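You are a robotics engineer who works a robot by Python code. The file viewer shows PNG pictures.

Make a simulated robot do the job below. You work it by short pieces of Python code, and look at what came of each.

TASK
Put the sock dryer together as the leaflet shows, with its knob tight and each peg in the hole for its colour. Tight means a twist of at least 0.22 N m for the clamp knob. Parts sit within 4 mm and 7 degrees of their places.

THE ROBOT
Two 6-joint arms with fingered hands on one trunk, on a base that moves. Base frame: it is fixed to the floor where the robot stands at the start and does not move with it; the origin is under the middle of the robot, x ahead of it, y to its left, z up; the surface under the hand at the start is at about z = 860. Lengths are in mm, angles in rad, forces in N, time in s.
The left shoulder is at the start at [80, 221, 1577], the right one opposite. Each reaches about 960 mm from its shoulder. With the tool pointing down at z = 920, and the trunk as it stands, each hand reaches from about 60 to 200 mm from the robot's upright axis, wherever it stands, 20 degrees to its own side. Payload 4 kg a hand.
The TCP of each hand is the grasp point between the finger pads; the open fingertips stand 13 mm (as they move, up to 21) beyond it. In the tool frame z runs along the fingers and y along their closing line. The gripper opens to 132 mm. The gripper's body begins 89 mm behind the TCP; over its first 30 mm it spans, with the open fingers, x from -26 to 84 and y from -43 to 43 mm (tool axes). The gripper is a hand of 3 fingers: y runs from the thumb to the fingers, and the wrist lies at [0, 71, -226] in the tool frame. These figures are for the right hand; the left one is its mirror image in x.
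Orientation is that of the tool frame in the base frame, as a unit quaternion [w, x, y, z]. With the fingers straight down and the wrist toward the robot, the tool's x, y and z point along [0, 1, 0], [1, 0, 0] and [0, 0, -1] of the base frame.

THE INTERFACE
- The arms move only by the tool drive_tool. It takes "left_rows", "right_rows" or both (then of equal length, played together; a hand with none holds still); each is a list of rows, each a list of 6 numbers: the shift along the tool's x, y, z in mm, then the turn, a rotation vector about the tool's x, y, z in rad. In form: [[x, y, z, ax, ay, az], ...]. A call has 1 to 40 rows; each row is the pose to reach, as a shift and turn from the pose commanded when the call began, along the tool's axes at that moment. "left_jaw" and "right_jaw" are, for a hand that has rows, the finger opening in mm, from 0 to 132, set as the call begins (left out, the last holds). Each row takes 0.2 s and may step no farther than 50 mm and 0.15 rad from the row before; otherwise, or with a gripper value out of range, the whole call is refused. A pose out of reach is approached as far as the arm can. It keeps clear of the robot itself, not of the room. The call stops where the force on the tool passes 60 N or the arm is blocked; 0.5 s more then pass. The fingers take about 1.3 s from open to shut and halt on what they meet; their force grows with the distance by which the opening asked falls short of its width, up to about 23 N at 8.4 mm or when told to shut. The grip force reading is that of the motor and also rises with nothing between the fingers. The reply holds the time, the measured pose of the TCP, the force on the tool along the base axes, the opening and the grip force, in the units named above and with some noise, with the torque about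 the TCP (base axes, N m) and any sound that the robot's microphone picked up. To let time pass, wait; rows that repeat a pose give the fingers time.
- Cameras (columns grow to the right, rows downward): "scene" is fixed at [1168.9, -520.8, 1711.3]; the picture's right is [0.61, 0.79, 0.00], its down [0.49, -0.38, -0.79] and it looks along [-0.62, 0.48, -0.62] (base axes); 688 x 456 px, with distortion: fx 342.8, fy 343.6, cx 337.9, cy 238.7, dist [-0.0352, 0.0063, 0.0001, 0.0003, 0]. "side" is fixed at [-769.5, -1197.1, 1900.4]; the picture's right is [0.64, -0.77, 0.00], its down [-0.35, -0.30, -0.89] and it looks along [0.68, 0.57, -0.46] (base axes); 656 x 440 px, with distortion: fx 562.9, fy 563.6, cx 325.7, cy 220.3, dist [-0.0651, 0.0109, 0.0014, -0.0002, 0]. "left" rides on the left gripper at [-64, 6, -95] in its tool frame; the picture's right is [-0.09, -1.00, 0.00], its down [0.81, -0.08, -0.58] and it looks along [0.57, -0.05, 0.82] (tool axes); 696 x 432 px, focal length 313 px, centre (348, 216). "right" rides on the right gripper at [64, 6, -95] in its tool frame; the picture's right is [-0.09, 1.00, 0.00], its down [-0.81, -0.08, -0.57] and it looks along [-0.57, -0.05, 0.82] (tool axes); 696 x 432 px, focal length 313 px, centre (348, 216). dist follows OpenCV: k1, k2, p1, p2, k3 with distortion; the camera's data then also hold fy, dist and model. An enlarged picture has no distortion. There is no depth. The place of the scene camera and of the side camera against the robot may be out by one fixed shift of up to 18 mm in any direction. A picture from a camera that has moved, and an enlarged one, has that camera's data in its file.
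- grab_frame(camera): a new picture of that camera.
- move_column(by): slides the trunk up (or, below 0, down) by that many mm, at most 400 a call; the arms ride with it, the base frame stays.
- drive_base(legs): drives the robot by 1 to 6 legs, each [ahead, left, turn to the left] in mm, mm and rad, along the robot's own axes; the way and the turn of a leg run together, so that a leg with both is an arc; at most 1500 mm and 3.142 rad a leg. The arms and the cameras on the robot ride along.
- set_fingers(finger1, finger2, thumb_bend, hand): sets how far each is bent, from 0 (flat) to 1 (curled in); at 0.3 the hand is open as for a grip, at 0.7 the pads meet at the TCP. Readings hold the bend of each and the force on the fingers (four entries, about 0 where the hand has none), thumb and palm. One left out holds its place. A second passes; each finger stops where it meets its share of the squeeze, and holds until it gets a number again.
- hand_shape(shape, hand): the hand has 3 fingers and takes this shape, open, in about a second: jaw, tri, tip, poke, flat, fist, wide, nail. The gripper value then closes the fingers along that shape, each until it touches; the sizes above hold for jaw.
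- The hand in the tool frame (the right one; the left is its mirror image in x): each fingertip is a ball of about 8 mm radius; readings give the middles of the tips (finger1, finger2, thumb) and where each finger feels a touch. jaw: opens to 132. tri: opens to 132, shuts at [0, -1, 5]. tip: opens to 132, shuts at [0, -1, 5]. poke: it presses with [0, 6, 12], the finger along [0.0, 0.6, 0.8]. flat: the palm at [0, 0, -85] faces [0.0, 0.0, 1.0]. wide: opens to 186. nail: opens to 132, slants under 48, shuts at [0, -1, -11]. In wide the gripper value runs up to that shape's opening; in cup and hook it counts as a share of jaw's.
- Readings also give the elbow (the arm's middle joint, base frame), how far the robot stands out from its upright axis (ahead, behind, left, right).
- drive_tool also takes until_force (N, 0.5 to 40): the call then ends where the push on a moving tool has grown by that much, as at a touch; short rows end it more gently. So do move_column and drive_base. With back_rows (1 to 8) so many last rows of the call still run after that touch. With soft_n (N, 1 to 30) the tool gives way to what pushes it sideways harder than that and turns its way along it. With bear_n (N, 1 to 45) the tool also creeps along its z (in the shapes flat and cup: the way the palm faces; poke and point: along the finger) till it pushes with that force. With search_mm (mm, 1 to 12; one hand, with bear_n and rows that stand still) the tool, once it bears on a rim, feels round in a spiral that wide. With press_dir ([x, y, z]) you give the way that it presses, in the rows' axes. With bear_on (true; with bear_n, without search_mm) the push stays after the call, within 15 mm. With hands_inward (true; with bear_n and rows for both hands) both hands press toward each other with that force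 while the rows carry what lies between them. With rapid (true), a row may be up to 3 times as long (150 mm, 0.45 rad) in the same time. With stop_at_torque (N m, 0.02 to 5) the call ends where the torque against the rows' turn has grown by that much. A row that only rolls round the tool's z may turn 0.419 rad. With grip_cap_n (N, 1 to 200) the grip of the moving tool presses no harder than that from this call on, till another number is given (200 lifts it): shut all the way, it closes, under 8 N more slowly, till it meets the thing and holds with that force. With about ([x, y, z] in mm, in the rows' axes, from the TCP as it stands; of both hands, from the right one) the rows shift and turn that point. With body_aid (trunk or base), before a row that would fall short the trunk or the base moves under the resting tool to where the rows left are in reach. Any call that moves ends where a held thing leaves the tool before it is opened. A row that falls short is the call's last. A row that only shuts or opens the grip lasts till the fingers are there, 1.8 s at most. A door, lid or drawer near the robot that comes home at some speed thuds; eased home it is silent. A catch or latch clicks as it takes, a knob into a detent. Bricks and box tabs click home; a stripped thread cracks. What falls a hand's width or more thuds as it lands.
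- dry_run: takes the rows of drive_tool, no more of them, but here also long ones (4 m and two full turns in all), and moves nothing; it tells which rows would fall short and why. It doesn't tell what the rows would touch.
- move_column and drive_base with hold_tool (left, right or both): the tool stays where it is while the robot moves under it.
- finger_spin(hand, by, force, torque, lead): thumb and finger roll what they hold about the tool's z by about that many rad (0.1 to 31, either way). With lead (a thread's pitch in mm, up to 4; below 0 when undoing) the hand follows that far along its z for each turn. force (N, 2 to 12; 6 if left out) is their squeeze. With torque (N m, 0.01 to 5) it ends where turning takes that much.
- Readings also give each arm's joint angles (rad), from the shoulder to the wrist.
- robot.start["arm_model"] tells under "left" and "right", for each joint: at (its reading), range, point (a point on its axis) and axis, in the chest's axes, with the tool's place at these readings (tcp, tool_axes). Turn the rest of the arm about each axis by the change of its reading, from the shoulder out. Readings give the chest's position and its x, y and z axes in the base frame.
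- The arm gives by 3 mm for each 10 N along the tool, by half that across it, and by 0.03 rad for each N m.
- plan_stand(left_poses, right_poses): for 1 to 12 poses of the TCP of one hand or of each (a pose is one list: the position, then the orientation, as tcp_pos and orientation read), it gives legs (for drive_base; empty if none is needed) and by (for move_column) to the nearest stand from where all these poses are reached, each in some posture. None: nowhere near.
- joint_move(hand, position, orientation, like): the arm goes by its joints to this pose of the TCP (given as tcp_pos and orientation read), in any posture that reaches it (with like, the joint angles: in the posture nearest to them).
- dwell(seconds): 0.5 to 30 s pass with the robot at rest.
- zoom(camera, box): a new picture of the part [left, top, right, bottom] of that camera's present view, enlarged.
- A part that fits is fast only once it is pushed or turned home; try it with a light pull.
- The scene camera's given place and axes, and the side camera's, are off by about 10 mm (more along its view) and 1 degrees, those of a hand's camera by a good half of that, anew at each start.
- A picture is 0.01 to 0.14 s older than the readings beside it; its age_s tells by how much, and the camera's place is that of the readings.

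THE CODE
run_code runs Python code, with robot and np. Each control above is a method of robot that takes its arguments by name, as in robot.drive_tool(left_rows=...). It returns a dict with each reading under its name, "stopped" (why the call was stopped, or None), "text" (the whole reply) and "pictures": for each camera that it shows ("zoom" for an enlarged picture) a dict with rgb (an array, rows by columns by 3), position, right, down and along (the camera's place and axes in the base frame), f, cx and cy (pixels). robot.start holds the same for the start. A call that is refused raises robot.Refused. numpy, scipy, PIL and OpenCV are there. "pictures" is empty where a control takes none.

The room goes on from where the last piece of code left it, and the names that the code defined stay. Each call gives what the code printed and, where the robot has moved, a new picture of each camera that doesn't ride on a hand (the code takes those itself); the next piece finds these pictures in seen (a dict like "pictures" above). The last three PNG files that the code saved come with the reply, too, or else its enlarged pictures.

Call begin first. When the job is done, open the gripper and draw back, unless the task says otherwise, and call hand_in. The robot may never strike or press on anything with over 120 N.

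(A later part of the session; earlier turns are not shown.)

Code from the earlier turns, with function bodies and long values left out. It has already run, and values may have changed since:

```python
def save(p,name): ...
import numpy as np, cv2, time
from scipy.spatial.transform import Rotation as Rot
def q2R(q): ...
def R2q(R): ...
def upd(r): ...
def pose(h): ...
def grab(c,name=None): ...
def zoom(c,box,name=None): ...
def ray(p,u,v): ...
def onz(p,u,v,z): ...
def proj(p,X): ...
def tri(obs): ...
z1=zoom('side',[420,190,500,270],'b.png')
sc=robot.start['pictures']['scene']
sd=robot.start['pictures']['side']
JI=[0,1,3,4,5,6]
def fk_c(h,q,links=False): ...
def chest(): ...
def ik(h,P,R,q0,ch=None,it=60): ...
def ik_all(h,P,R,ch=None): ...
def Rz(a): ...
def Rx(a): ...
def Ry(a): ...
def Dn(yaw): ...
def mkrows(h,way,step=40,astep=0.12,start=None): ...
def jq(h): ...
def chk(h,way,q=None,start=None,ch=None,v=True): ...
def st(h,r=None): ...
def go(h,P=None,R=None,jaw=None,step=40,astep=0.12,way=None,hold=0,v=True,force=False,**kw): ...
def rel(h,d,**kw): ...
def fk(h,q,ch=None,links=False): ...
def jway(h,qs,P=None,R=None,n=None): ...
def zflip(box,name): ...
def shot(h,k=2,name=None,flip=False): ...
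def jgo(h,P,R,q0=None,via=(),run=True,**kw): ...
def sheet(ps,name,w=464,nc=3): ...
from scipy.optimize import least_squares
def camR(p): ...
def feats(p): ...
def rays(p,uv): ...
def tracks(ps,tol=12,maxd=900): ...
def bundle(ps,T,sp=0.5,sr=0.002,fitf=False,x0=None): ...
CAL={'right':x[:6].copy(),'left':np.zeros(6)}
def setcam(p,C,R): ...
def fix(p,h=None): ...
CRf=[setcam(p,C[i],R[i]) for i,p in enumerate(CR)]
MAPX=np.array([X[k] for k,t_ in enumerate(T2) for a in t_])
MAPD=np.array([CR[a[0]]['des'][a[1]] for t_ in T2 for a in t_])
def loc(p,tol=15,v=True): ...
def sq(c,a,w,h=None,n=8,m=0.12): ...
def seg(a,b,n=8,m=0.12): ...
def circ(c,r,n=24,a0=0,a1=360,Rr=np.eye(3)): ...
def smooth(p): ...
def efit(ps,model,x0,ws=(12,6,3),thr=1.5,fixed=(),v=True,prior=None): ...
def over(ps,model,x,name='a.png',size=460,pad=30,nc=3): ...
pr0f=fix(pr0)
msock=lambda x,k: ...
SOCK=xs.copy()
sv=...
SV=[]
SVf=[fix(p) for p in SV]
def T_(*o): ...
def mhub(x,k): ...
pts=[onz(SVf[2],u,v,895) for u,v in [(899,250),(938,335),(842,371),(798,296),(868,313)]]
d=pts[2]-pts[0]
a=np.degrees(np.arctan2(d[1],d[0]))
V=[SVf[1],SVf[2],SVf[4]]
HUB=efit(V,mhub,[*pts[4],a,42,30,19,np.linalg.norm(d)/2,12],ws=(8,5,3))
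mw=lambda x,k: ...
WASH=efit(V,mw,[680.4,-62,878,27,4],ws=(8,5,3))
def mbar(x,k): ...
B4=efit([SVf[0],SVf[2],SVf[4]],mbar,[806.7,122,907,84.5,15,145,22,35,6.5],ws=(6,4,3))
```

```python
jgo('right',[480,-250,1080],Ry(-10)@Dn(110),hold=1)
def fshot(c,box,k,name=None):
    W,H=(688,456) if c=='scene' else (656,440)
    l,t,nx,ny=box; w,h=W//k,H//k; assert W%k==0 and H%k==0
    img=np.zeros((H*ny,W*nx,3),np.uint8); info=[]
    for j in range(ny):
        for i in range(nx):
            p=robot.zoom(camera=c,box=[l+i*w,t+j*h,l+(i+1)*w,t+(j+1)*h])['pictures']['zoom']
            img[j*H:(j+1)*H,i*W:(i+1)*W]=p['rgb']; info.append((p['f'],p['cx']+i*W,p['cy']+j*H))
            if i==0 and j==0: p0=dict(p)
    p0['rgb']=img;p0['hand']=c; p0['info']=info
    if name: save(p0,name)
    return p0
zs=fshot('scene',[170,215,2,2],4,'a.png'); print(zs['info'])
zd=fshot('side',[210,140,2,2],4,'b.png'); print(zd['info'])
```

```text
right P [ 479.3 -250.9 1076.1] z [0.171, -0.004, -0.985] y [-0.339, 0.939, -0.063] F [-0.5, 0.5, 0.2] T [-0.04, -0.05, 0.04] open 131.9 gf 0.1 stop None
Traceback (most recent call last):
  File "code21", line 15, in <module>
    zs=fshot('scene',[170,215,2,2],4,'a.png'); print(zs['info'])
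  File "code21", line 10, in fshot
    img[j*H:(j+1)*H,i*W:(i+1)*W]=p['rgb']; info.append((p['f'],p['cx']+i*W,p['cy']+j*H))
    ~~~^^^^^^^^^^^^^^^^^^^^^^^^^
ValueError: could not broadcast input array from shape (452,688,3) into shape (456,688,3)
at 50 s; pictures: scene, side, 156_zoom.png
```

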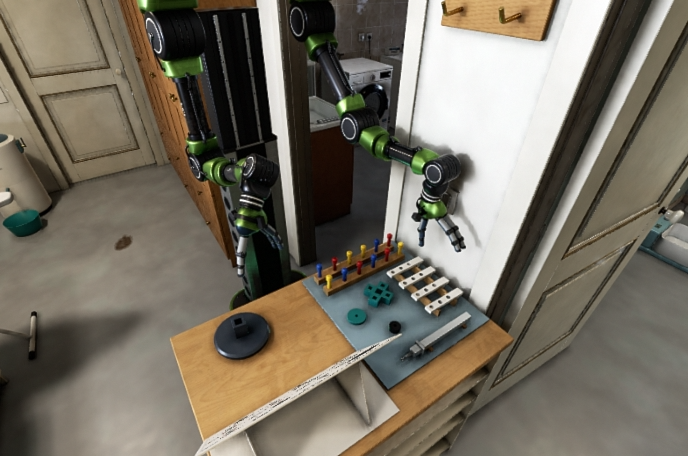

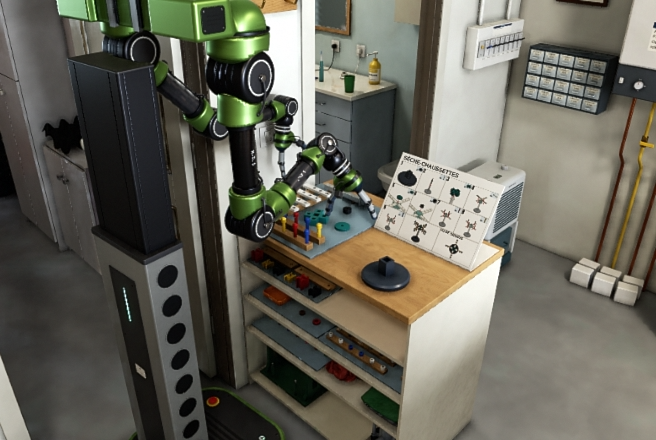

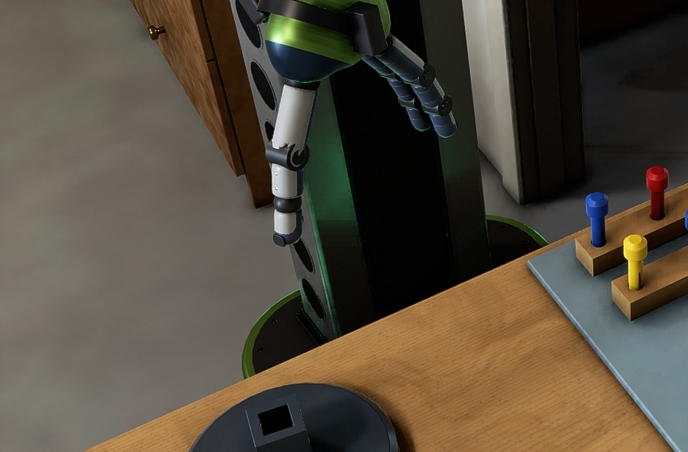

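```python
jgo('right',[430,-520,1120],Ry(-10)@Dn(100),hold=1)
zs1=zoom('scene',[300,230,490,370],'a.png'); zs2=zoom('scene',[190,295,304,371])
zd1=zoom('side',[235,165,385,265],'b.png'); zd2=zoom('side',[355,150,515,300],'c.png')
for z in (zs1,zs2,zd1,zd2): print(z['rgb'].shape,z['f'],z['cx'],z['cy'],z.keys())
```

```text
right P [ 426.8 -519.4 1123.9] z [0.176, 0.003, -0.984] y [-0.172, 0.985, -0.027] F [0.6, -0.2, 0.1] T [-0.01, 0.03, 0.02] open 131.9 gf 0.0 stop None
(452, 688, 3) 1097.8 158.7 27.8 dict_keys(['position', 'right', 'down', 'along', 'f', 'cx', 'cy', 'age_s', 'rgb'])
(452, 688, 3) 2006.5 881.3 -329.1 dict_keys(['position', 'right', 'down', 'along', 'f', 'cx', 'cy', 'age_s', 'rgb'])
(444, 656, 3) 2455.6 396.7 245.3 dict_keys(['position', 'right', 'down', 'along', 'f', 'cx', 'cy', 'age_s', 'rgb'])
(444, 656, 3) 1653.7 4.3 208.2 dict_keys(['position', 'right', 'down', 'along', 'f', 'cx', 'cy', 'age_s', 'rgb'])
at 53 s; pictures: scene, side, a.png, b.png, c.png
```

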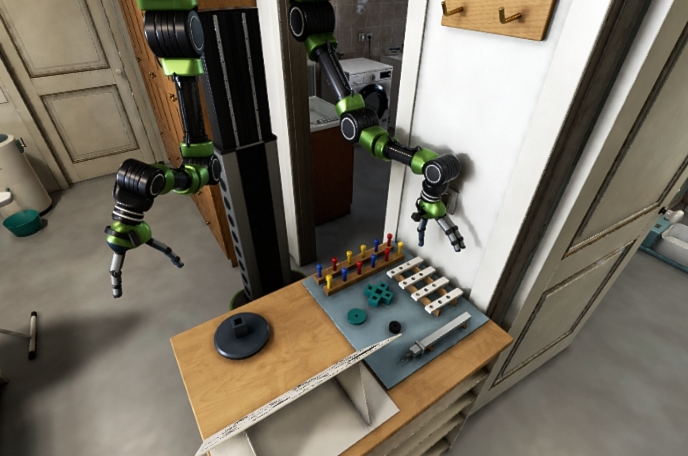

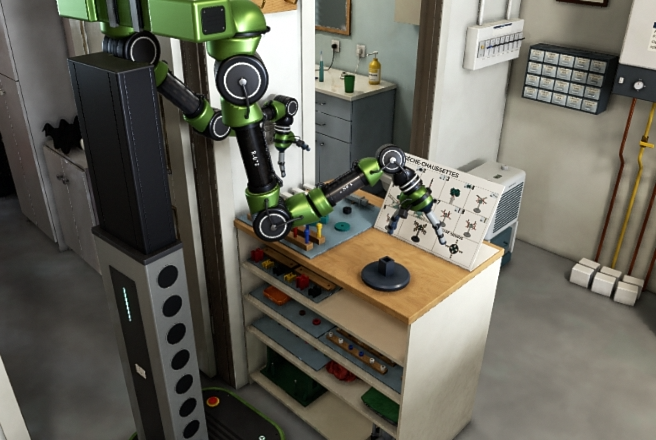

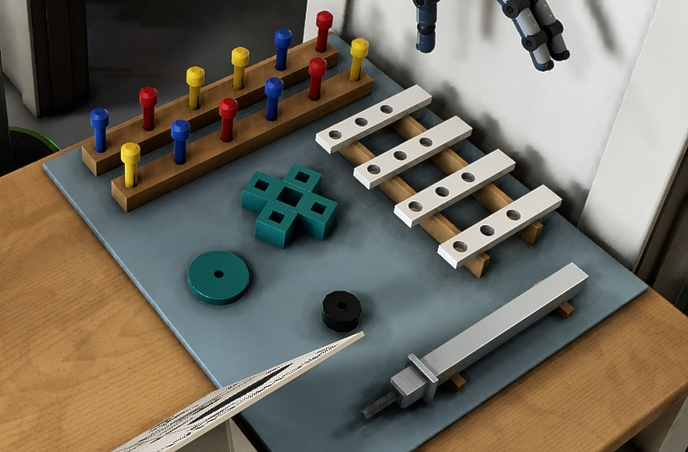

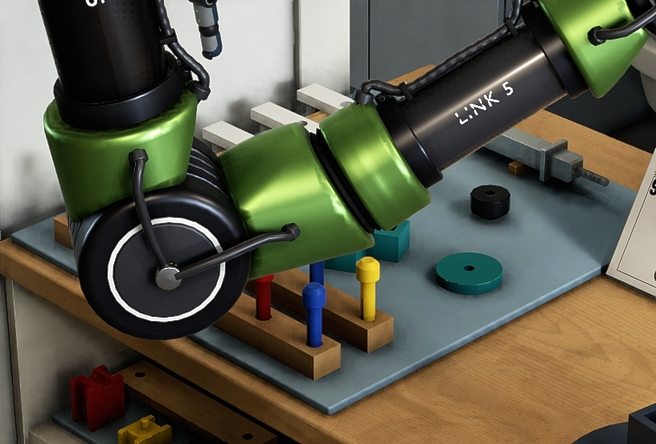

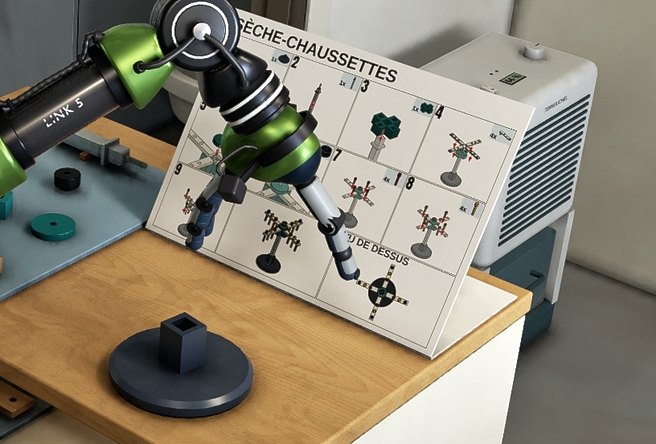

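```python
def applyc(p,c):
    R=camR(p); return setcam(p,p['position']+R@c[:3],R@Rot.from_rotvec(np.array(c[3:])/300).as_matrix())
def pnp(obs,c0=np.zeros(6)):
    def res(c): return np.r_[np.concatenate([(proj(applyc(p,c),X)-[u,v])*1500/p['f']/1.5 for p,X,u,v in obs]),c[:3]/15,c[3:]/6]
    s=least_squares(res,c0,loss='soft_l1'); print(s.x,np.abs(s.fun[:-6]).max()); return s.x
h4=lambda i: B4[:3]+Rz(B4[3])@[i*B4[7],0,0]
cS=pnp([(zs1,WASH[:3],218.5,274.5),(zs1,HUB[:3],290.5,196.5),(zs1,h4(0),460.5,247),(zs1,h4(2),514,215),(sc,SOCK[:3],238.5,322.5),(zs1,[483.7,-59.9,939],99.5,111),(zs1,[544,-65.5,939],130.5,146)])
cD=pnp([(zd1,WASH[:3],469.5,268.5),(zd2,SOCK[:3],183.5,322.5),(zd2,WASH[:3],52.5,224),(zd1,[483.7,-59.9,939],314.5,286),(zd1,[544,-65.5,939],368.5,260)])
def unc(p,c,M):
    R=camR(p); q=applyc(p,c); A=R@camR(q).T
    return np.c_[(M[:,:3]-q['position'])@A.T+p['position'],M[:,3:]@A.T]
Ms=[np.vstack([mhub(HUB,0),mw(WASH,0),mbar(B4,0)]),msock(SOCK,0)]
mS=lambda c,k: unc([zs1,zs2][k],c,Ms[k])
cS=efit([zs1,zs2],mS,cS,ws=(8,5,3),prior=[15,15,15,6,6,6]); CAL['scene']=cS
over([zs1,zs2],mS,cS,'a.png',size=690)
z1l=applyc(z1,cD); z1l.pop('kp',None); zl=loc(z1l,tol=40)
k,d=feats(zl); pr=proj(zl,MAPX); m=[a for a in cv2.BFMatcher().match(d,MAPD) if np.linalg.norm(pr[a.trainIdx]-k[a.queryIdx])<1.5]
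print(len(m))
cD=pnp([(zd1,WASH[:3],469.5,268.5),(zd2,SOCK[:3],183.5,322.5),(zd2,WASH[:3],52.5,224),(zd1,[483.7,-59.9,939],314.5,286),(zd1,[544,-65.5,939],368.5,260)]*3+[(z1,MAPX[a.trainIdx],*k[a.queryIdx]) for a in m],cD); CAL['side']=cD
over([applyc(zd1,cD),applyc(zd2,cD)],lambda x,k:[mw(WASH,0),msock(SOCK,0)][k],None,'b.png')
```

```text
[  4.88 -32.01   8.71 -11.58   0.86  -0.79] 2.7798815586607035
[-9.27 10.18  3.54 -3.81  1.37 -5.01] 0.8237646420783514
fit [  0.08 -12.66  -0.74  -5.84   3.08   0.72] n 290 med 0.37 inl 0.86
loc n 340 d [ 8.3   1.76  5.86 -0.85 -0.58  2.85] med 0.2
298
[-10.08  16.41   7.64  -2.72   1.54  -3.79] 1.3878172906074229
at 53 s; pictures: a.png, b.png
```

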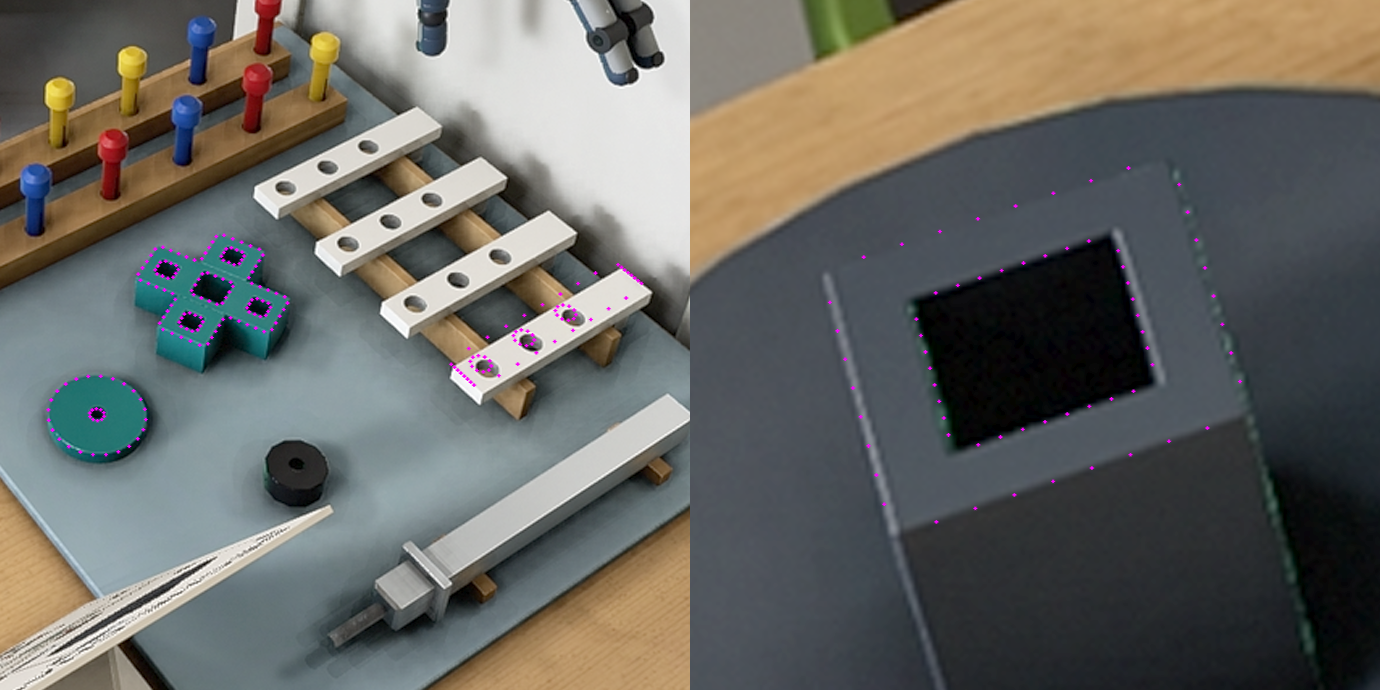

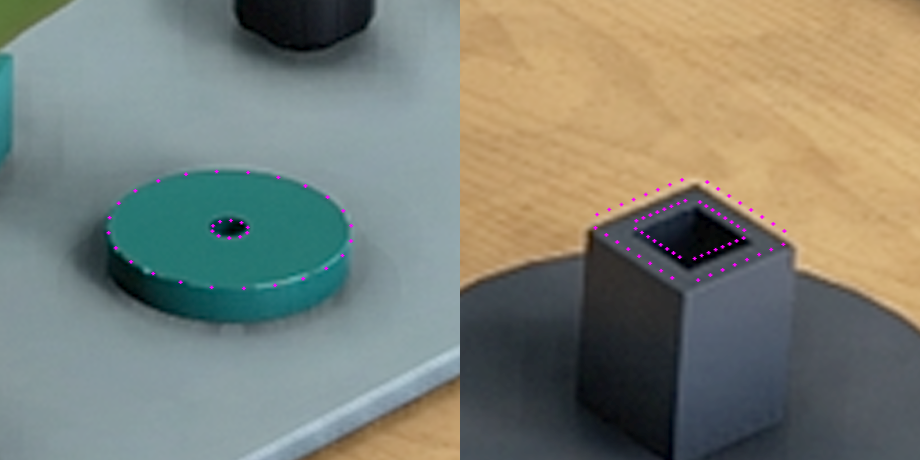

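```python
scf=applyc(sc,CAL['scene']); sdf=applyc(sd,CAL['side'])
for n,(u,v,z) in dict(jambL1=(300,266,0),jambL2=(316,260,0),tabNL=(170,338,860),tabFR=(514,340,860),tabNR=(396,236,860),leafL=(198,452,860)).items(): print(n,onz(scf,u,v,z))
for n,(u,v,z) in dict(tabNL=(409,317,860),tabFL=(503,250,860),tabNR=(235,219,860),leafBR=(469,270,860),cabfoot=(246,387,0),jambR=(232,388,0),baseC=(278,425,200),baseC2=(205,388,200)).items(): print(n,onz(sdf,u,v,z))
print('leaf top L',tri([(scf,401,336),(sdf,403,152)]))
c=MAPX[(MAPX[:,0]<950)&(MAPX[:,0]>700)&(MAPX[:,1]<-150)&(MAPX[:,1]>-600)&(MAPX[:,2]>880)&(MAPX[:,2]<1150)]
m_=np.median(c,0)
for it in range(4):
    u,s,vt=np.linalg.svd(c-c.mean(0),full_matrices=False); dd=(c-c.mean(0))@vt[2]; c=c[np.abs(dd)<max(1,2*dd.std())]
LFc,LFn=c.mean(0),vt[2]; print(LFc,LFn,dd.std())
def onpl(p,u,v,c,n):
    o,d=ray(p,u,v); return o+d*((c-o)@n)/(d@n)
LF=[onpl(CRf[0],u*3,v*3,LFc,LFn) for u,v in [(100,68),(352,62)]]+[onpl(applyc(zd2,cD),533,104,LFc,LFn),onpl(scf,401,336,LFc,LFn)]
print(np.array(LF))
t=MAPX[(MAPX[:,0]<760)&(MAPX[:,1]<-150)&(MAPX[:,2]<870)&(MAPX[:,2]>850)]; print(len(t),np.median(t[:,2]),t[:,2].std())
print('basecorner',tri([(CRf[9],1124,196),(SVf[1],(1273-696)*2,69*2)]))
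zoom('side',[130,300,340,440],'a.png'); zoom('scene',[270,60,480,280],'b.png');
```

```text
jambL1 [-406.59  377.18    0.  ]
jambL2 [-387.57  505.08    0.  ]
tabNL [ 398.23 -540.38  860.  ]
tabFR [1026.97  255.2   860.  ]
tabNR [468.72 329.4  860.  ]
leafL [ 744.88 -588.04  860.  ]
tabNL [ 398.75 -538.17  860.  ]
tabFL [ 944.27 -584.68  860.  ]
tabNR [472.44 301.   860.  ]
leafBR [ 745.19 -553.36  860.  ]
cabfoot [457.75 292.3    0.  ]
jambR [411.3  335.67  -0.  ]
baseC [ 270.48 -102.15  200.  ]
baseC2 [212.27 256.19 200.  ]
leaf top L (array([ 917.63, -154.84, 1124.65]), [1.5, 1.5])
[ 824.07 -346.97  991.57] [ 0.86 -0.07 -0.5 ] 0.30164371623287084
[[ 733.75 -560.98  865.95]
 [ 767.58 -144.03  865.65]
 [ 885.42 -570.1  1128.7 ]
 [ 923.46 -164.07 1137.21]]
1060 860.5467016139946 0.3331752450588338
basecorner (array([149.9 , 132.53, 258.47]), [0.4, 0.4])
at 53 s; pictures: a.png, b.png
```

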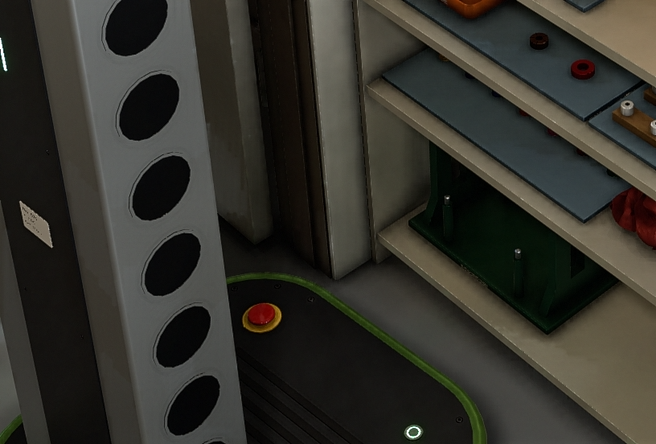

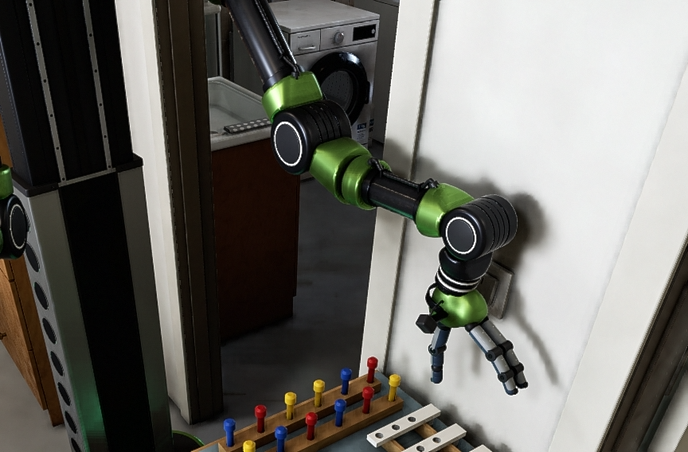

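```python
ENV={'dryer':0}
def spheres(h,q,ch=None,jaw=132):
    P,R,pts=fk(h,q,ch,True); sx=1 if h=='right' else -1; out=[]
    def cap(a,b,r,nm,n=6):
        for t in np.linspace(0,1,n): out.append((a+(b-a)*t,r,nm))
    cap(pts[1],pts[3],60,'upper'); out.append((pts[3],80,'elbow')); cap(pts[3],pts[5],52,'fore',8); out.append((pts[5],66,'wrist'))
    T=lambda v: P+R@np.array(v,float)
    cap(pts[5],T([0,5,-150]),48,'neck',3); out.append((T([0,0,-118]),47,'palm')); out.append((T([sx*66,6,-100]),24,'cam'))
    for s,xs_ in ((1,(12,-12)),(-1,(0,))):
        for x_ in xs_:
            cap(T([x_,s*35,-90]),T([x_,s*(30+jaw*0.3),-35]),14,'finger',3); cap(T([x_,s*(30+jaw*0.3),-35]),T([x_,s*(jaw/2+8),5]),9,'finger',3)
    return out
def dbox(X,c,Rr,hs):
    d=np.abs((X-c)@Rr)-hs; return np.linalg.norm(np.maximum(d,0),axis=1)+np.minimum(d.max(1),0)
LFa=(LF[1]-LF[0])/np.linalg.norm(LF[1]-LF[0]); LFb=np.cross(LFn,LFa); LFR=np.array([LFa,LFb,np.cross(LFa,LFb)]).T
def envd(X):
    o={}
    o['wall']=dbox(X,np.array([467,315,1000])+Rz(-4.2)@[530,100,0],Rz(-4.2),np.array([600,100,1500]))
    o['table']=dbox(X,np.array([713,-143,430]),Rz(-4.7),np.array([280,425,435]))
    o['leaf']=dbox(X,np.mean(LF,0),LFR,np.array([210,160,4]))
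    o['pegs']=dbox(X,np.array([528,93,900]),Rz(-4.7),np.array([45,180,42]))
    c=np.array([SOCK[0],SOCK[1],0])
    o['base']=dbox(X,c+[0,0,895],Rz(SOCK[3]),np.array([18,18,35]))
    if ENV['dryer']>=1: o['post']=dbox(X,c+[0,0,1000],Rz(SOCK[3]),np.array([15,15,150]))
    if ENV['dryer']>=2: o['dryer']=np.minimum(dbox(X,c+[0,0,1105],Rz(SOCK[3]),np.array([160,16,40])),dbox(X,c+[0,0,1105],Rz(SOCK[3]),np.array([16,160,40])))
    return o
def clear(h,qs,ch=None,jaw=132,other=True,v=True):
    best={}
    oh='left' if h=='right' else 'right'; so=spheres(oh,jq(oh),ch); XO=np.array([s[0] for s in so]); ro=np.array([s[1] for s in so])
    for q in qs:
        sp=spheres(h,q,ch,jaw); X=np.array([s[0] for s in sp]); r=np.array([s[1] for s in sp])
        o=envd(X)
        if other: o['otherarm']=(np.linalg.norm(X[:,None]-XO[None],axis=2)-ro).min(1)
        for k,d in o.items():
            d=d-r; i=d.argmin()
            if k not in best or d[i]<best[k][0]: best[k]=(round(float(d[i])),sp[i][2])
    if v: print('  clear',{k:b for k,b in best.items() if b[0]<70})
    return best
def wayq(h,way,q=None,start=None,ch=None):
    rows,poses=mkrows(h,way,start=start); q=jq(h) if q is None else q; qs=[]
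    for P,R in poses:
        q,e,mg=ik(h,P,R,q,ch); qs.append(q)
    return qs
def plan(h,lst,jaw=132,ch=None,q=None):
    q=jq(h) if q is None else q
    for P,R in lst:
        q2,e,mg=ik(h,P,R,q,ch); print(np.array(P),q2[JI],'e %.3f mg %.2f'%(e,mg))
        clear(h,[q+(q2-q)*t for t in np.linspace(0,1,8)],ch,jaw); q=q2
    return q
lv=[([715,170,1020],Ry(-29)@Dn(0)),
([700,110,1030],Ry(-25)@Dn(-40)),
([740,120,1020],Ry(-15)@Dn(-80)),
([680,110,1010],Ry(0)@Dn(-110)),
([660,110,1010],Dn(-150)),
([560,110,1040],Dn(-170)),
([560,60,1040],Ry(10)@Dn(-120)),
([640,-100,1070],Ry(-20)@Dn(-125)),
([620,-200,1080],Ry(-30)@Dn(-110)),
([560,-220,1050],Dn(-160)),
]
plan('left',lv);
```

```text
[ 715  170 1020] [-0.09  0.62  0.96  0.02 -1.77  0.09] e 0.000 mg 0.24
  clear {'wall': (13, 'wrist')}
[ 700  110 1030] [-0.27  0.63  0.94 -0.39 -1.81 -0.38] e 0.000 mg 0.20
  clear {'wall': (60, 'elbow')}
[ 740  120 1020] [-0.27  0.91  0.39 -0.69 -1.44 -0.89] e 0.000 mg 0.35
  clear {}
[ 680  110 1010] [-0.3   0.68  0.79 -0.7  -1.47 -1.55] e 0.000 mg 0.54
  clear {}
[ 660  110 1010] [-0.27  0.45  1.19 -0.52 -1.16 -2.25] e 0.000 mg 0.75
  clear {'pegs': (56, 'finger')}
[ 560  110 1040] [-0.29  0.14  1.71 -0.31 -1.23 -2.67] e 0.000 mg 0.33
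  clear {'pegs': (56, 'finger')}
[ 560   60 1040] [-0.43  0.43  1.32 -0.64 -1.78 -1.84] e 0.000 mg 0.23
  clear {}
[ 640 -100 1070] [-0.7   0.59  1.05 -0.92 -1.49 -1.36] e 0.000 mg 0.52
  clear {}
[ 620 -200 1080] [-0.87  0.82  0.62 -0.97 -1.6  -0.8 ] e 0.000 mg 0.41
  clear {}
[ 560 -220 1050] [-0.84  0.74  0.81 -0.66 -1.31 -1.85] e 0.000 mg 0.69
  clear {}
at 53 s; pictures: none, as the robot has not moved
```

```python
LV=[]
for P,R in lv:
    jgo('left',P,R,hold=2)
    LV.append(shot('left',2))
sheet(LV,'a.png')
```

```text
left P [ 712.6  170.8 1018.9] z [0.483, -0.003, -0.875] y [0.875, 0.004, 0.483] F [0.5, -0.4, -1.0] T [0.01, -0.02, 0.01] open 131.9 gf 0.0 stop None
left P [ 700.1  108.6 1031.5] z [0.425, 0.002, -0.905] y [0.693, -0.644, 0.324] F [-0.3, 0.4, -0.3] T [0.0, 0.02, 0.04] open 131.9 gf 0.0 stop None
left P [ 743.   119.7 1017.4] z [0.258, 0.004, -0.966] y [0.166, -0.985, 0.04] F [0.0, -0.8, 0.4] T [0.0, 0.03, 0.0] open 131.9 gf 0.0 stop None
left P [ 678.6  110.2 1013.3] z [0.005, -0.005, -1.0] y [-0.341, -0.94, 0.003] F [0.1, -0.6, -0.1] T [-0.02, 0.01, 0.03] open 131.9 gf 0.1 stop None
left P [ 656.7  110.1 1008.5] z [-0.004, 0.005, -1.0] y [-0.866, -0.5, 0.001] F [-0.1, -0.3, 0.8] T [-0.03, 0.0, 0.01] open 131.9 gf 0.1 stop None
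left P [ 560.6  113.9 1039.6] z [0.0, -0.0, -1.0] y [-0.985, -0.173, 0.0] F [0.5, -0.2, -0.5] T [0.02, 0.0, 0.01] open 131.9 gf 0.1 stop None
left P [ 562.1   57.9 1042.6] z [-0.173, -0.005, -0.985] y [-0.494, -0.865, 0.091] F [0.0, -0.1, 0.3] T [-0.04, 0.03, -0.01] open 131.9 gf 0.1 stop None
left P [ 639.8 -102.  1069.8] z [0.338, 0.006, -0.941] y [-0.535, -0.821, -0.197] F [-0.5, -0.1, 1.0] T [-0.05, -0.04, -0.01] open 131.9 gf 0.0 stop None
left P [ 620.6 -198.9 1078.6] z [0.502, -0.002, -0.865] y [-0.302, -0.937, -0.173] F [-0.3, 0.2, -0.2] T [-0.02, -0.01, -0.01] open 131.9 gf 0.1 stop None
left P [ 558.9 -219.4 1050.4] z [0.0, -0.003, -1.0] y [-0.94, -0.341, 0.0] F [0.4, -0.1, 0.2] T [-0.01, -0.01, 0.02] open 131.9 gf 0.0 stop None
at 73 s; pictures: scene, side, a.png
```

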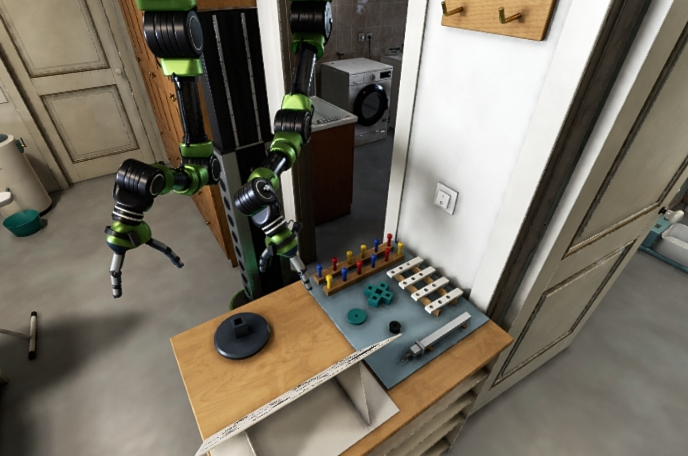

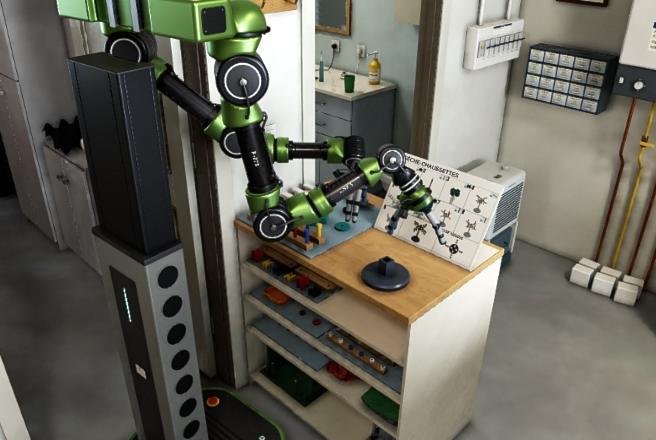

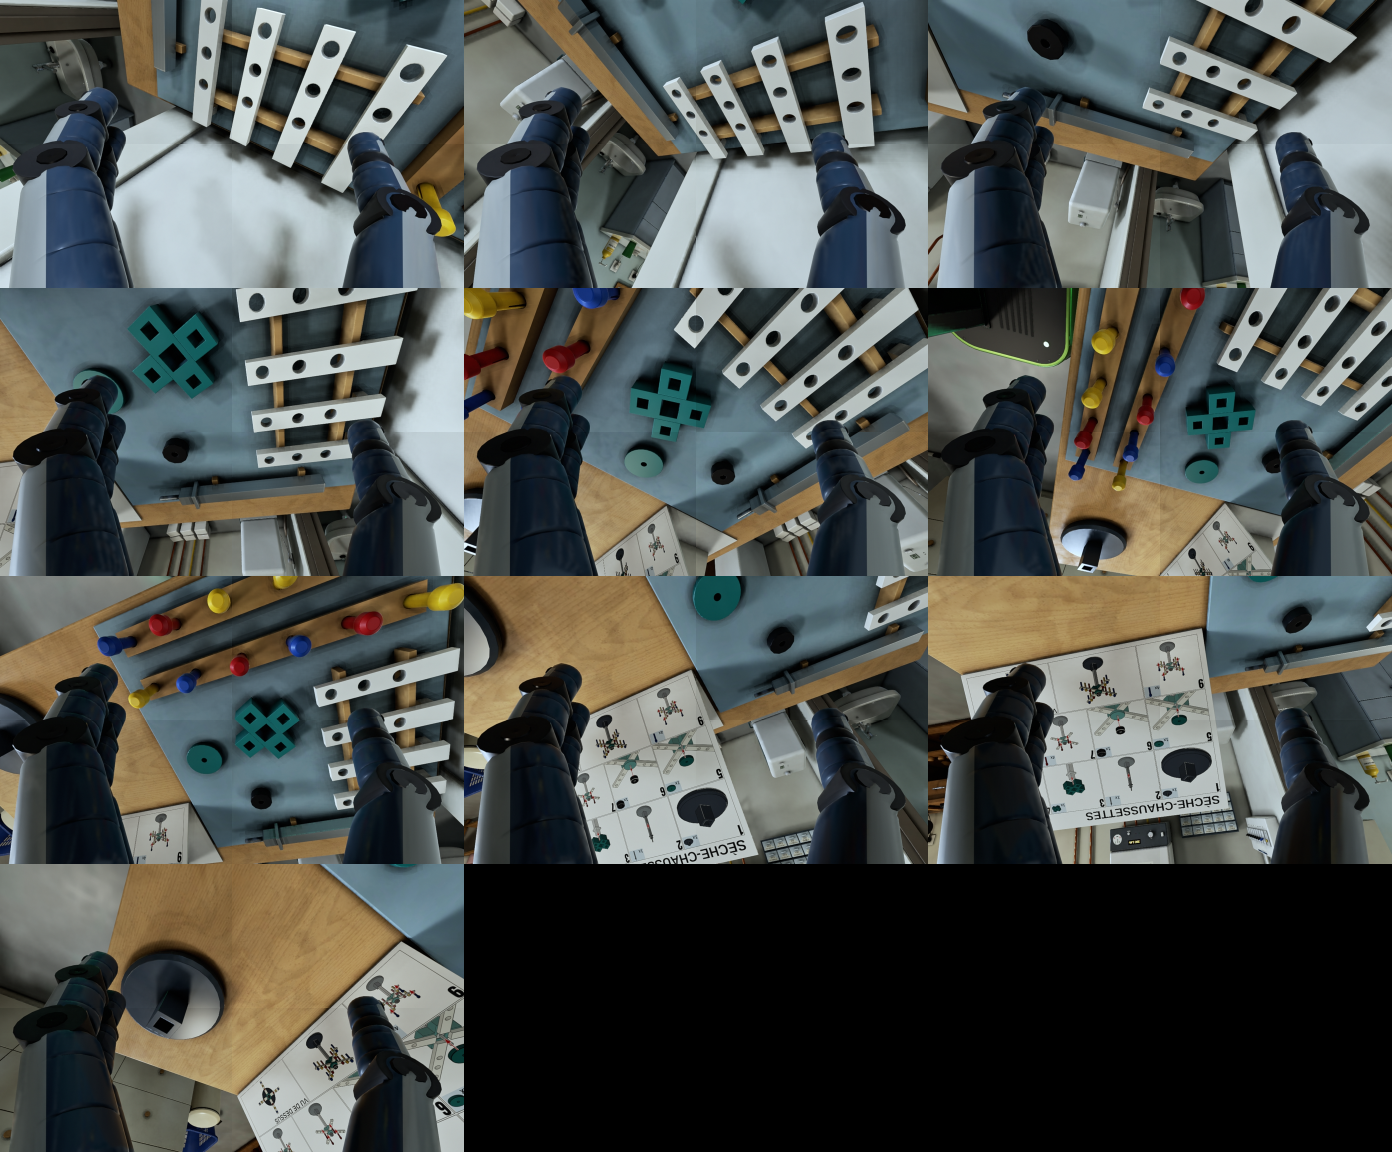

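```python
cs=[]
for i in (7,8,9):
    p=LV[i]; q_=loc(p,tol=40); q_=loc(q_,tol=3)
    R=camR(p); cs.append(np.r_[R.T@(q_['position']-p['position']),Rot.from_matrix(R.T@camR(q_)).as_rotvec()*300])
print(np.array(cs)); CAL['left']=np.mean(cs,0)
LVf=[fix(p) for p in LV]
def mbars(x,k):
    return np.vstack([mbar(np.r_[x[6+3*i:8+3*i],x[0],x[8+3*i],x[1:6]],k) for i in range(4)])
xb=[904,15,143,24,35.6,6]
for i in range(4): xb+=[809.5-(3-i)*60*0.997,123.2+(3-i)*60*0.08,85.4]
V=[LVf[0],LVf[1],LVf[3],LVf[4],LVf[6],SVf[1],SVf[4],applyc(zs1,CAL['scene'])]
BARS=efit(V,mbars,xb,ws=(10,6,4,3)); over(V,mbars,BARS,'a.png')
```

```text
loc n 551 d [-3.49 -3.54  1.37 -0.01 -0.09 -4.84] med 0.23
loc n 516 d [ 0.01  0.    0.    0.01 -0.01 -0.  ] med 0.2
loc n 709 d [-2.81 -2.4   1.52  0.09  0.21 -3.99] med 0.16
loc n 664 d [-0.   -0.01  0.    0.    0.    0.  ] med 0.14
loc n 375 d [-3.63 -0.03  3.12 -0.39 -0.24 -4.6 ] med 0.26
loc n 334 d [ 0.01  0.    0.01  0.01 -0.01 -0.  ] med 0.2
[[-4.45  0.86 -2.44 -0.01 -0.1  -4.84]
 [-2.77  0.75 -2.79  0.1   0.21 -3.98]
 [-3.28  0.55 -3.44 -0.39 -0.25 -4.6 ]]
fit [903.89  16.28 145.36  24.3   36.2    6.43 632.57 139.48  85.47 692.59 134.68  85.41 752.77 129.86  85.31 812.74 125.22  85.17] n 1805 med 1.08 inl 0.62
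at 73 s; pictures: a.png
```

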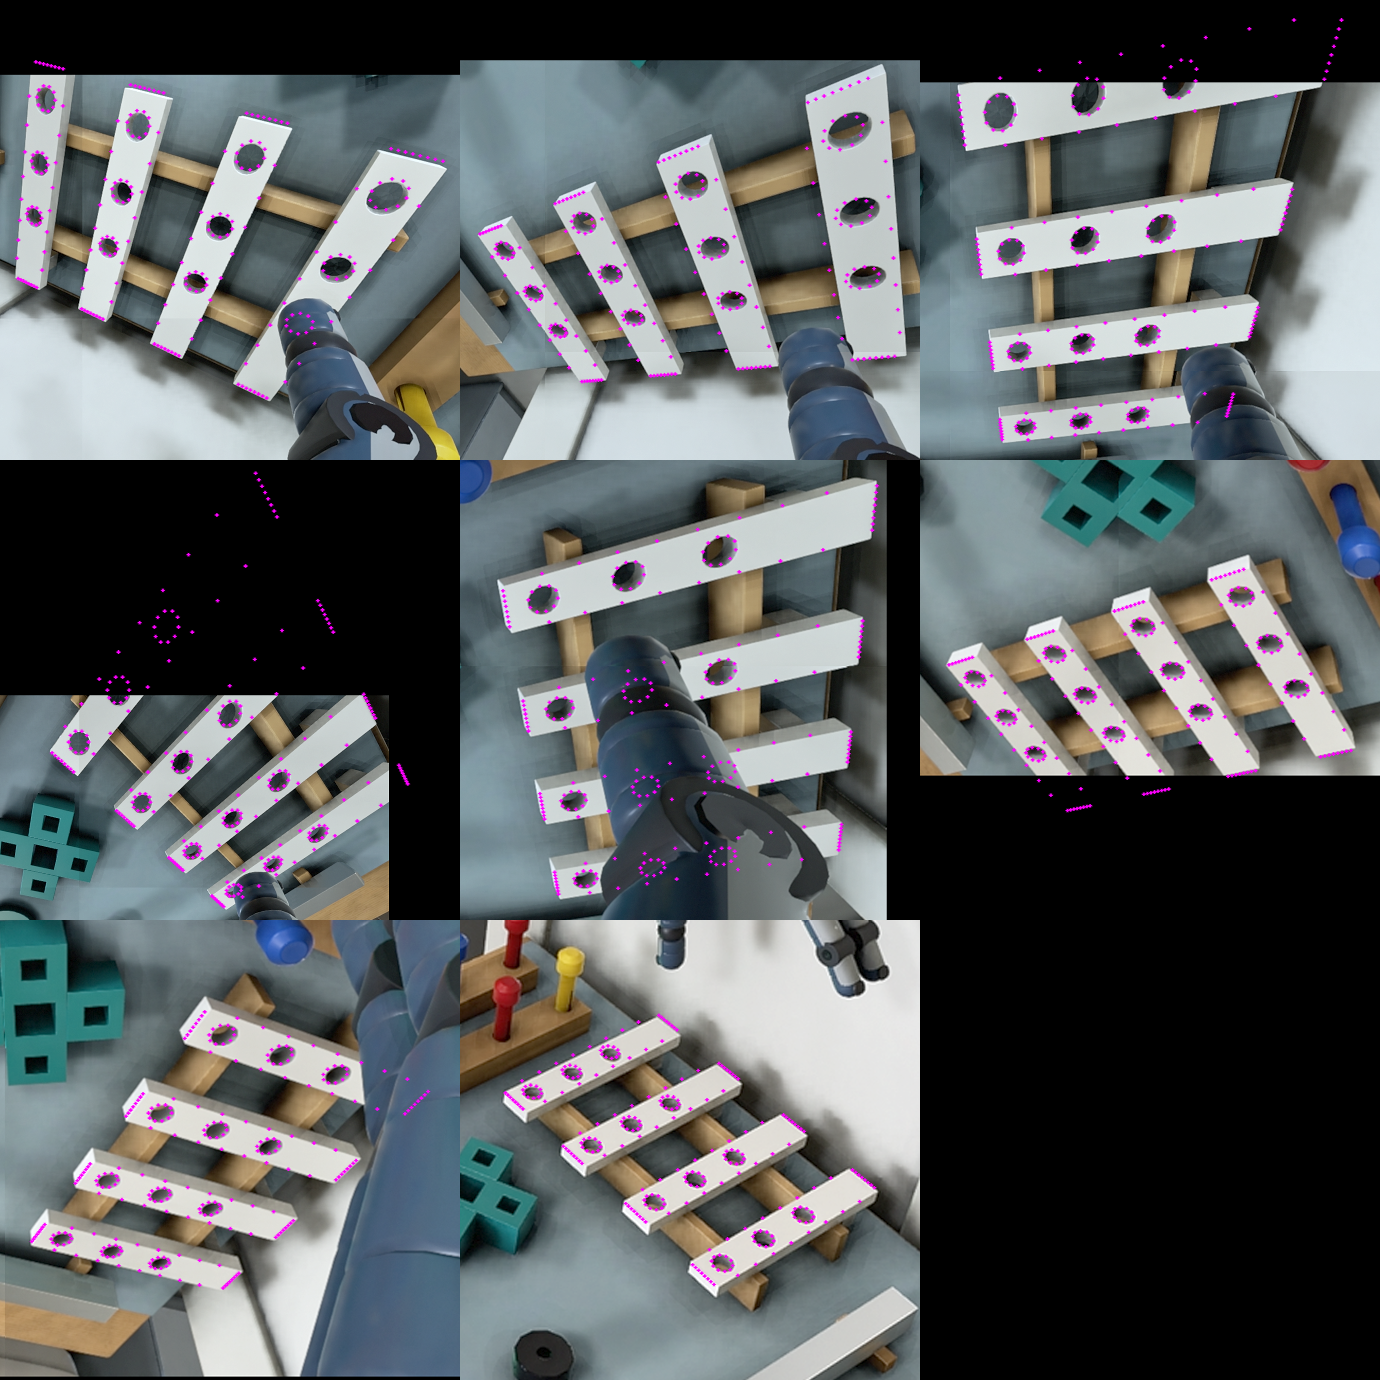

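```python
zs1f=applyc(zs1,CAL['scene']); zs2f=applyc(zs2,CAL['scene']); zd1f=applyc(zd1,CAL['side']); zd2f=applyc(zd2,CAL['side'])
HUB=efit([SVf[1],SVf[2],SVf[4],LVf[3],LVf[4],LVf[5],LVf[6]],mhub,HUB,ws=(6,4,3))
WASH=efit([SVf[1],SVf[2],SVf[4],LVf[4],LVf[5],LVf[6],LVf[7]],mw,WASH,ws=(6,4,3))
l9=loc(LVf[9]); 
SOCK=efit([CRf[8],CRf[9],pr0f,l9,zd2f],msock,SOCK,ws=(6,4,3))
print(np.array([onz(zs1f,u,v,900) for u,v in [(572,262),(588,277),(424,357),(439,375),(409,354),(437,384),(391,377),(407,395)]]),onz(zs1f,364,414,890))
def mpost(x,k):
    c=np.array(x[:3]); Rr=Rz(x[3]); w,L,cw,ct,L2=x[4:9]   # c: axis point at foot end; +x toward thread
    T=lambda v: c+Rr@np.array(v,float)
    o=[seg(T([0,s*w/2,w/2]),T([L,s*w/2,w/2]),14,0.03) for s in (1,-1)]+[seg(T([0,w/2,w/2]),T([0,-w/2,w/2]),6)]
    o+=[sq(T([L+ct/2,0,cw/2]),x[3],ct,cw,4), seg(T([L2,w/2,w/2]),T([L2,-w/2,w/2]),5)]+[seg(T([L+ct+6,s*w/2,w/2]),T([L2,s*w/2,w/2]),3) for s in (1,-1)]
    return np.vstack(o)
V=[zs1f,LVf[3],LVf[7],LVf[8],SVf[2],SVf[3]]
a=onz(zs1f,580,269.5,900);b=onz(zs1f,399,386,900); d=b-a
POST=efit(V,mpost,[a[0],a[1],890,np.degrees(np.arctan2(d[1],d[0])),20,np.linalg.norm(d)-28,32,4,np.linalg.norm(d)],ws=(8,5,3)); over(V,mpost,POST,'a.png',size=690,nc=2)
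mk=lambda x,k: np.vstack([circ(x[:3],x[3]),circ(x[:3],x[4],10)])
V=[zs1f,zd1f,LVf[2],LVf[3],SVf[2],SVf[3]]
KNOB=efit(V,mk,[791.4,-1.7,880,17,4],ws=(6,4,3),thr=0.7); over(V,mk,KNOB,'b.png',pad=15)
```

```text
fit [660.11  48.87 893.73  22.28  44.91  32.12  20.79  31.08  12.39] n 868 med 0.84 inl 0.67
fit [680.84 -61.52 878.46  28.51   4.21] n 233 med 0.99 inl 0.70
loc n 345 d [ 0.    0.5   0.35 -0.29 -0.2  -0.13] med 0.22
fit [ 523.23 -366.94  930.69   76.74   36.06   20.76] n 320 med 0.53 inl 0.73
[[887.92 197.3  900.  ]
 [907.61 194.29 900.  ]
 [871.59   8.89 900.  ]
 [891.37   5.45 900.  ]
 [861.56   0.92 900.  ]
 [896.09  -2.59 900.  ]
 [867.5  -28.32 900.  ]
 [887.54 -30.53 900.  ]] [874.13 -66.47 890.  ]
fit [896.51 198.88 886.67 -94.84  20.4  200.08  31.78   6.15 231.54] n 359 med 0.66 inl 0.81
fit [788.67  -2.07 884.6   17.65   3.97] n 197 med 1.64 inl 0.47
at 73 s; pictures: b.png
```

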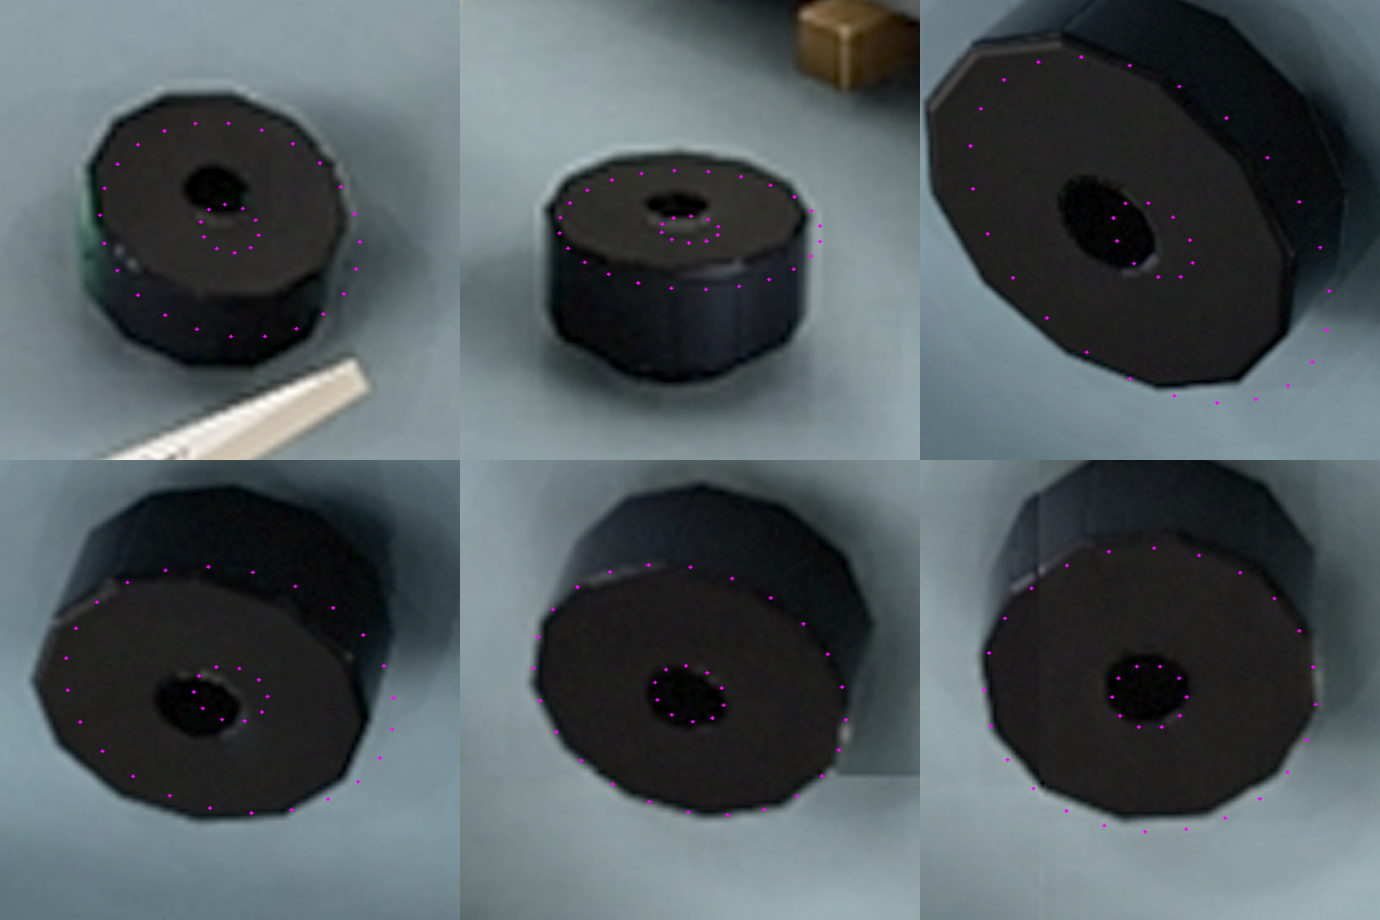

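```python
BARS=efit([LVf[0],LVf[1],LVf[3],LVf[4],LVf[6],SVf[0],SVf[1],SVf[2],SVf[4]],mbars,BARS,ws=(4,3))
Ms=[np.vstack([mhub(HUB,0),mw(WASH,0),mbars(BARS,0)]),msock(SOCK,0)]
cS=efit([zs1,zs2],mS,CAL['scene'],ws=(6,4,3),prior=[15,15,15,6,6,6]); CAL['scene']=cS
zs1f=applyc(zs1,CAL['scene']); zs2f=applyc(zs2,CAL['scene'])
V=[zs1f,zd1f,LVf[2],LVf[3],SVf[2],SVf[3]]
k0,e_=tri([(zs1f,341.5,305),(SVf[2],627,416),(zd1f,490,192)]); print(k0,e_)
KNOB=efit(V,mk,[*k0,17,4],ws=(4,3),thr=0.7); over(V,mk,KNOB,'b.png',pad=15,size=300)
V=[zs1f,LVf[3],LVf[7],SVf[2]]
POST=efit(V+[LVf[8],SVf[3]],mpost,POST,ws=(5,3)); over(V,mpost,POST,'a.png',size=690,nc=2)
```

```text
fit [905.56  16.13 144.06  24.23  35.93   6.47 631.99 139.39  85.46 691.73 134.61  85.4  751.51 129.79  85.4  811.18 125.02  85.42] n 2011 med 0.93 inl 0.66
fit [-0.43 -2.46 -0.62 -2.66  2.86  0.17] n 476 med 0.28 inl 0.98
[783.4   -3.42 891.7 ] [0.3, 0.4, 0.1]
fit [784.19  -3.31 890.46  17.11   4.23] n 204 med 0.68 inl 0.81
fit [894.51 198.53 888.07 -94.71  20.35 198.91  31.47   6.88 231.63] n 359 med 0.63 inl 0.79
at 73 s; pictures: b.png, a.png
```

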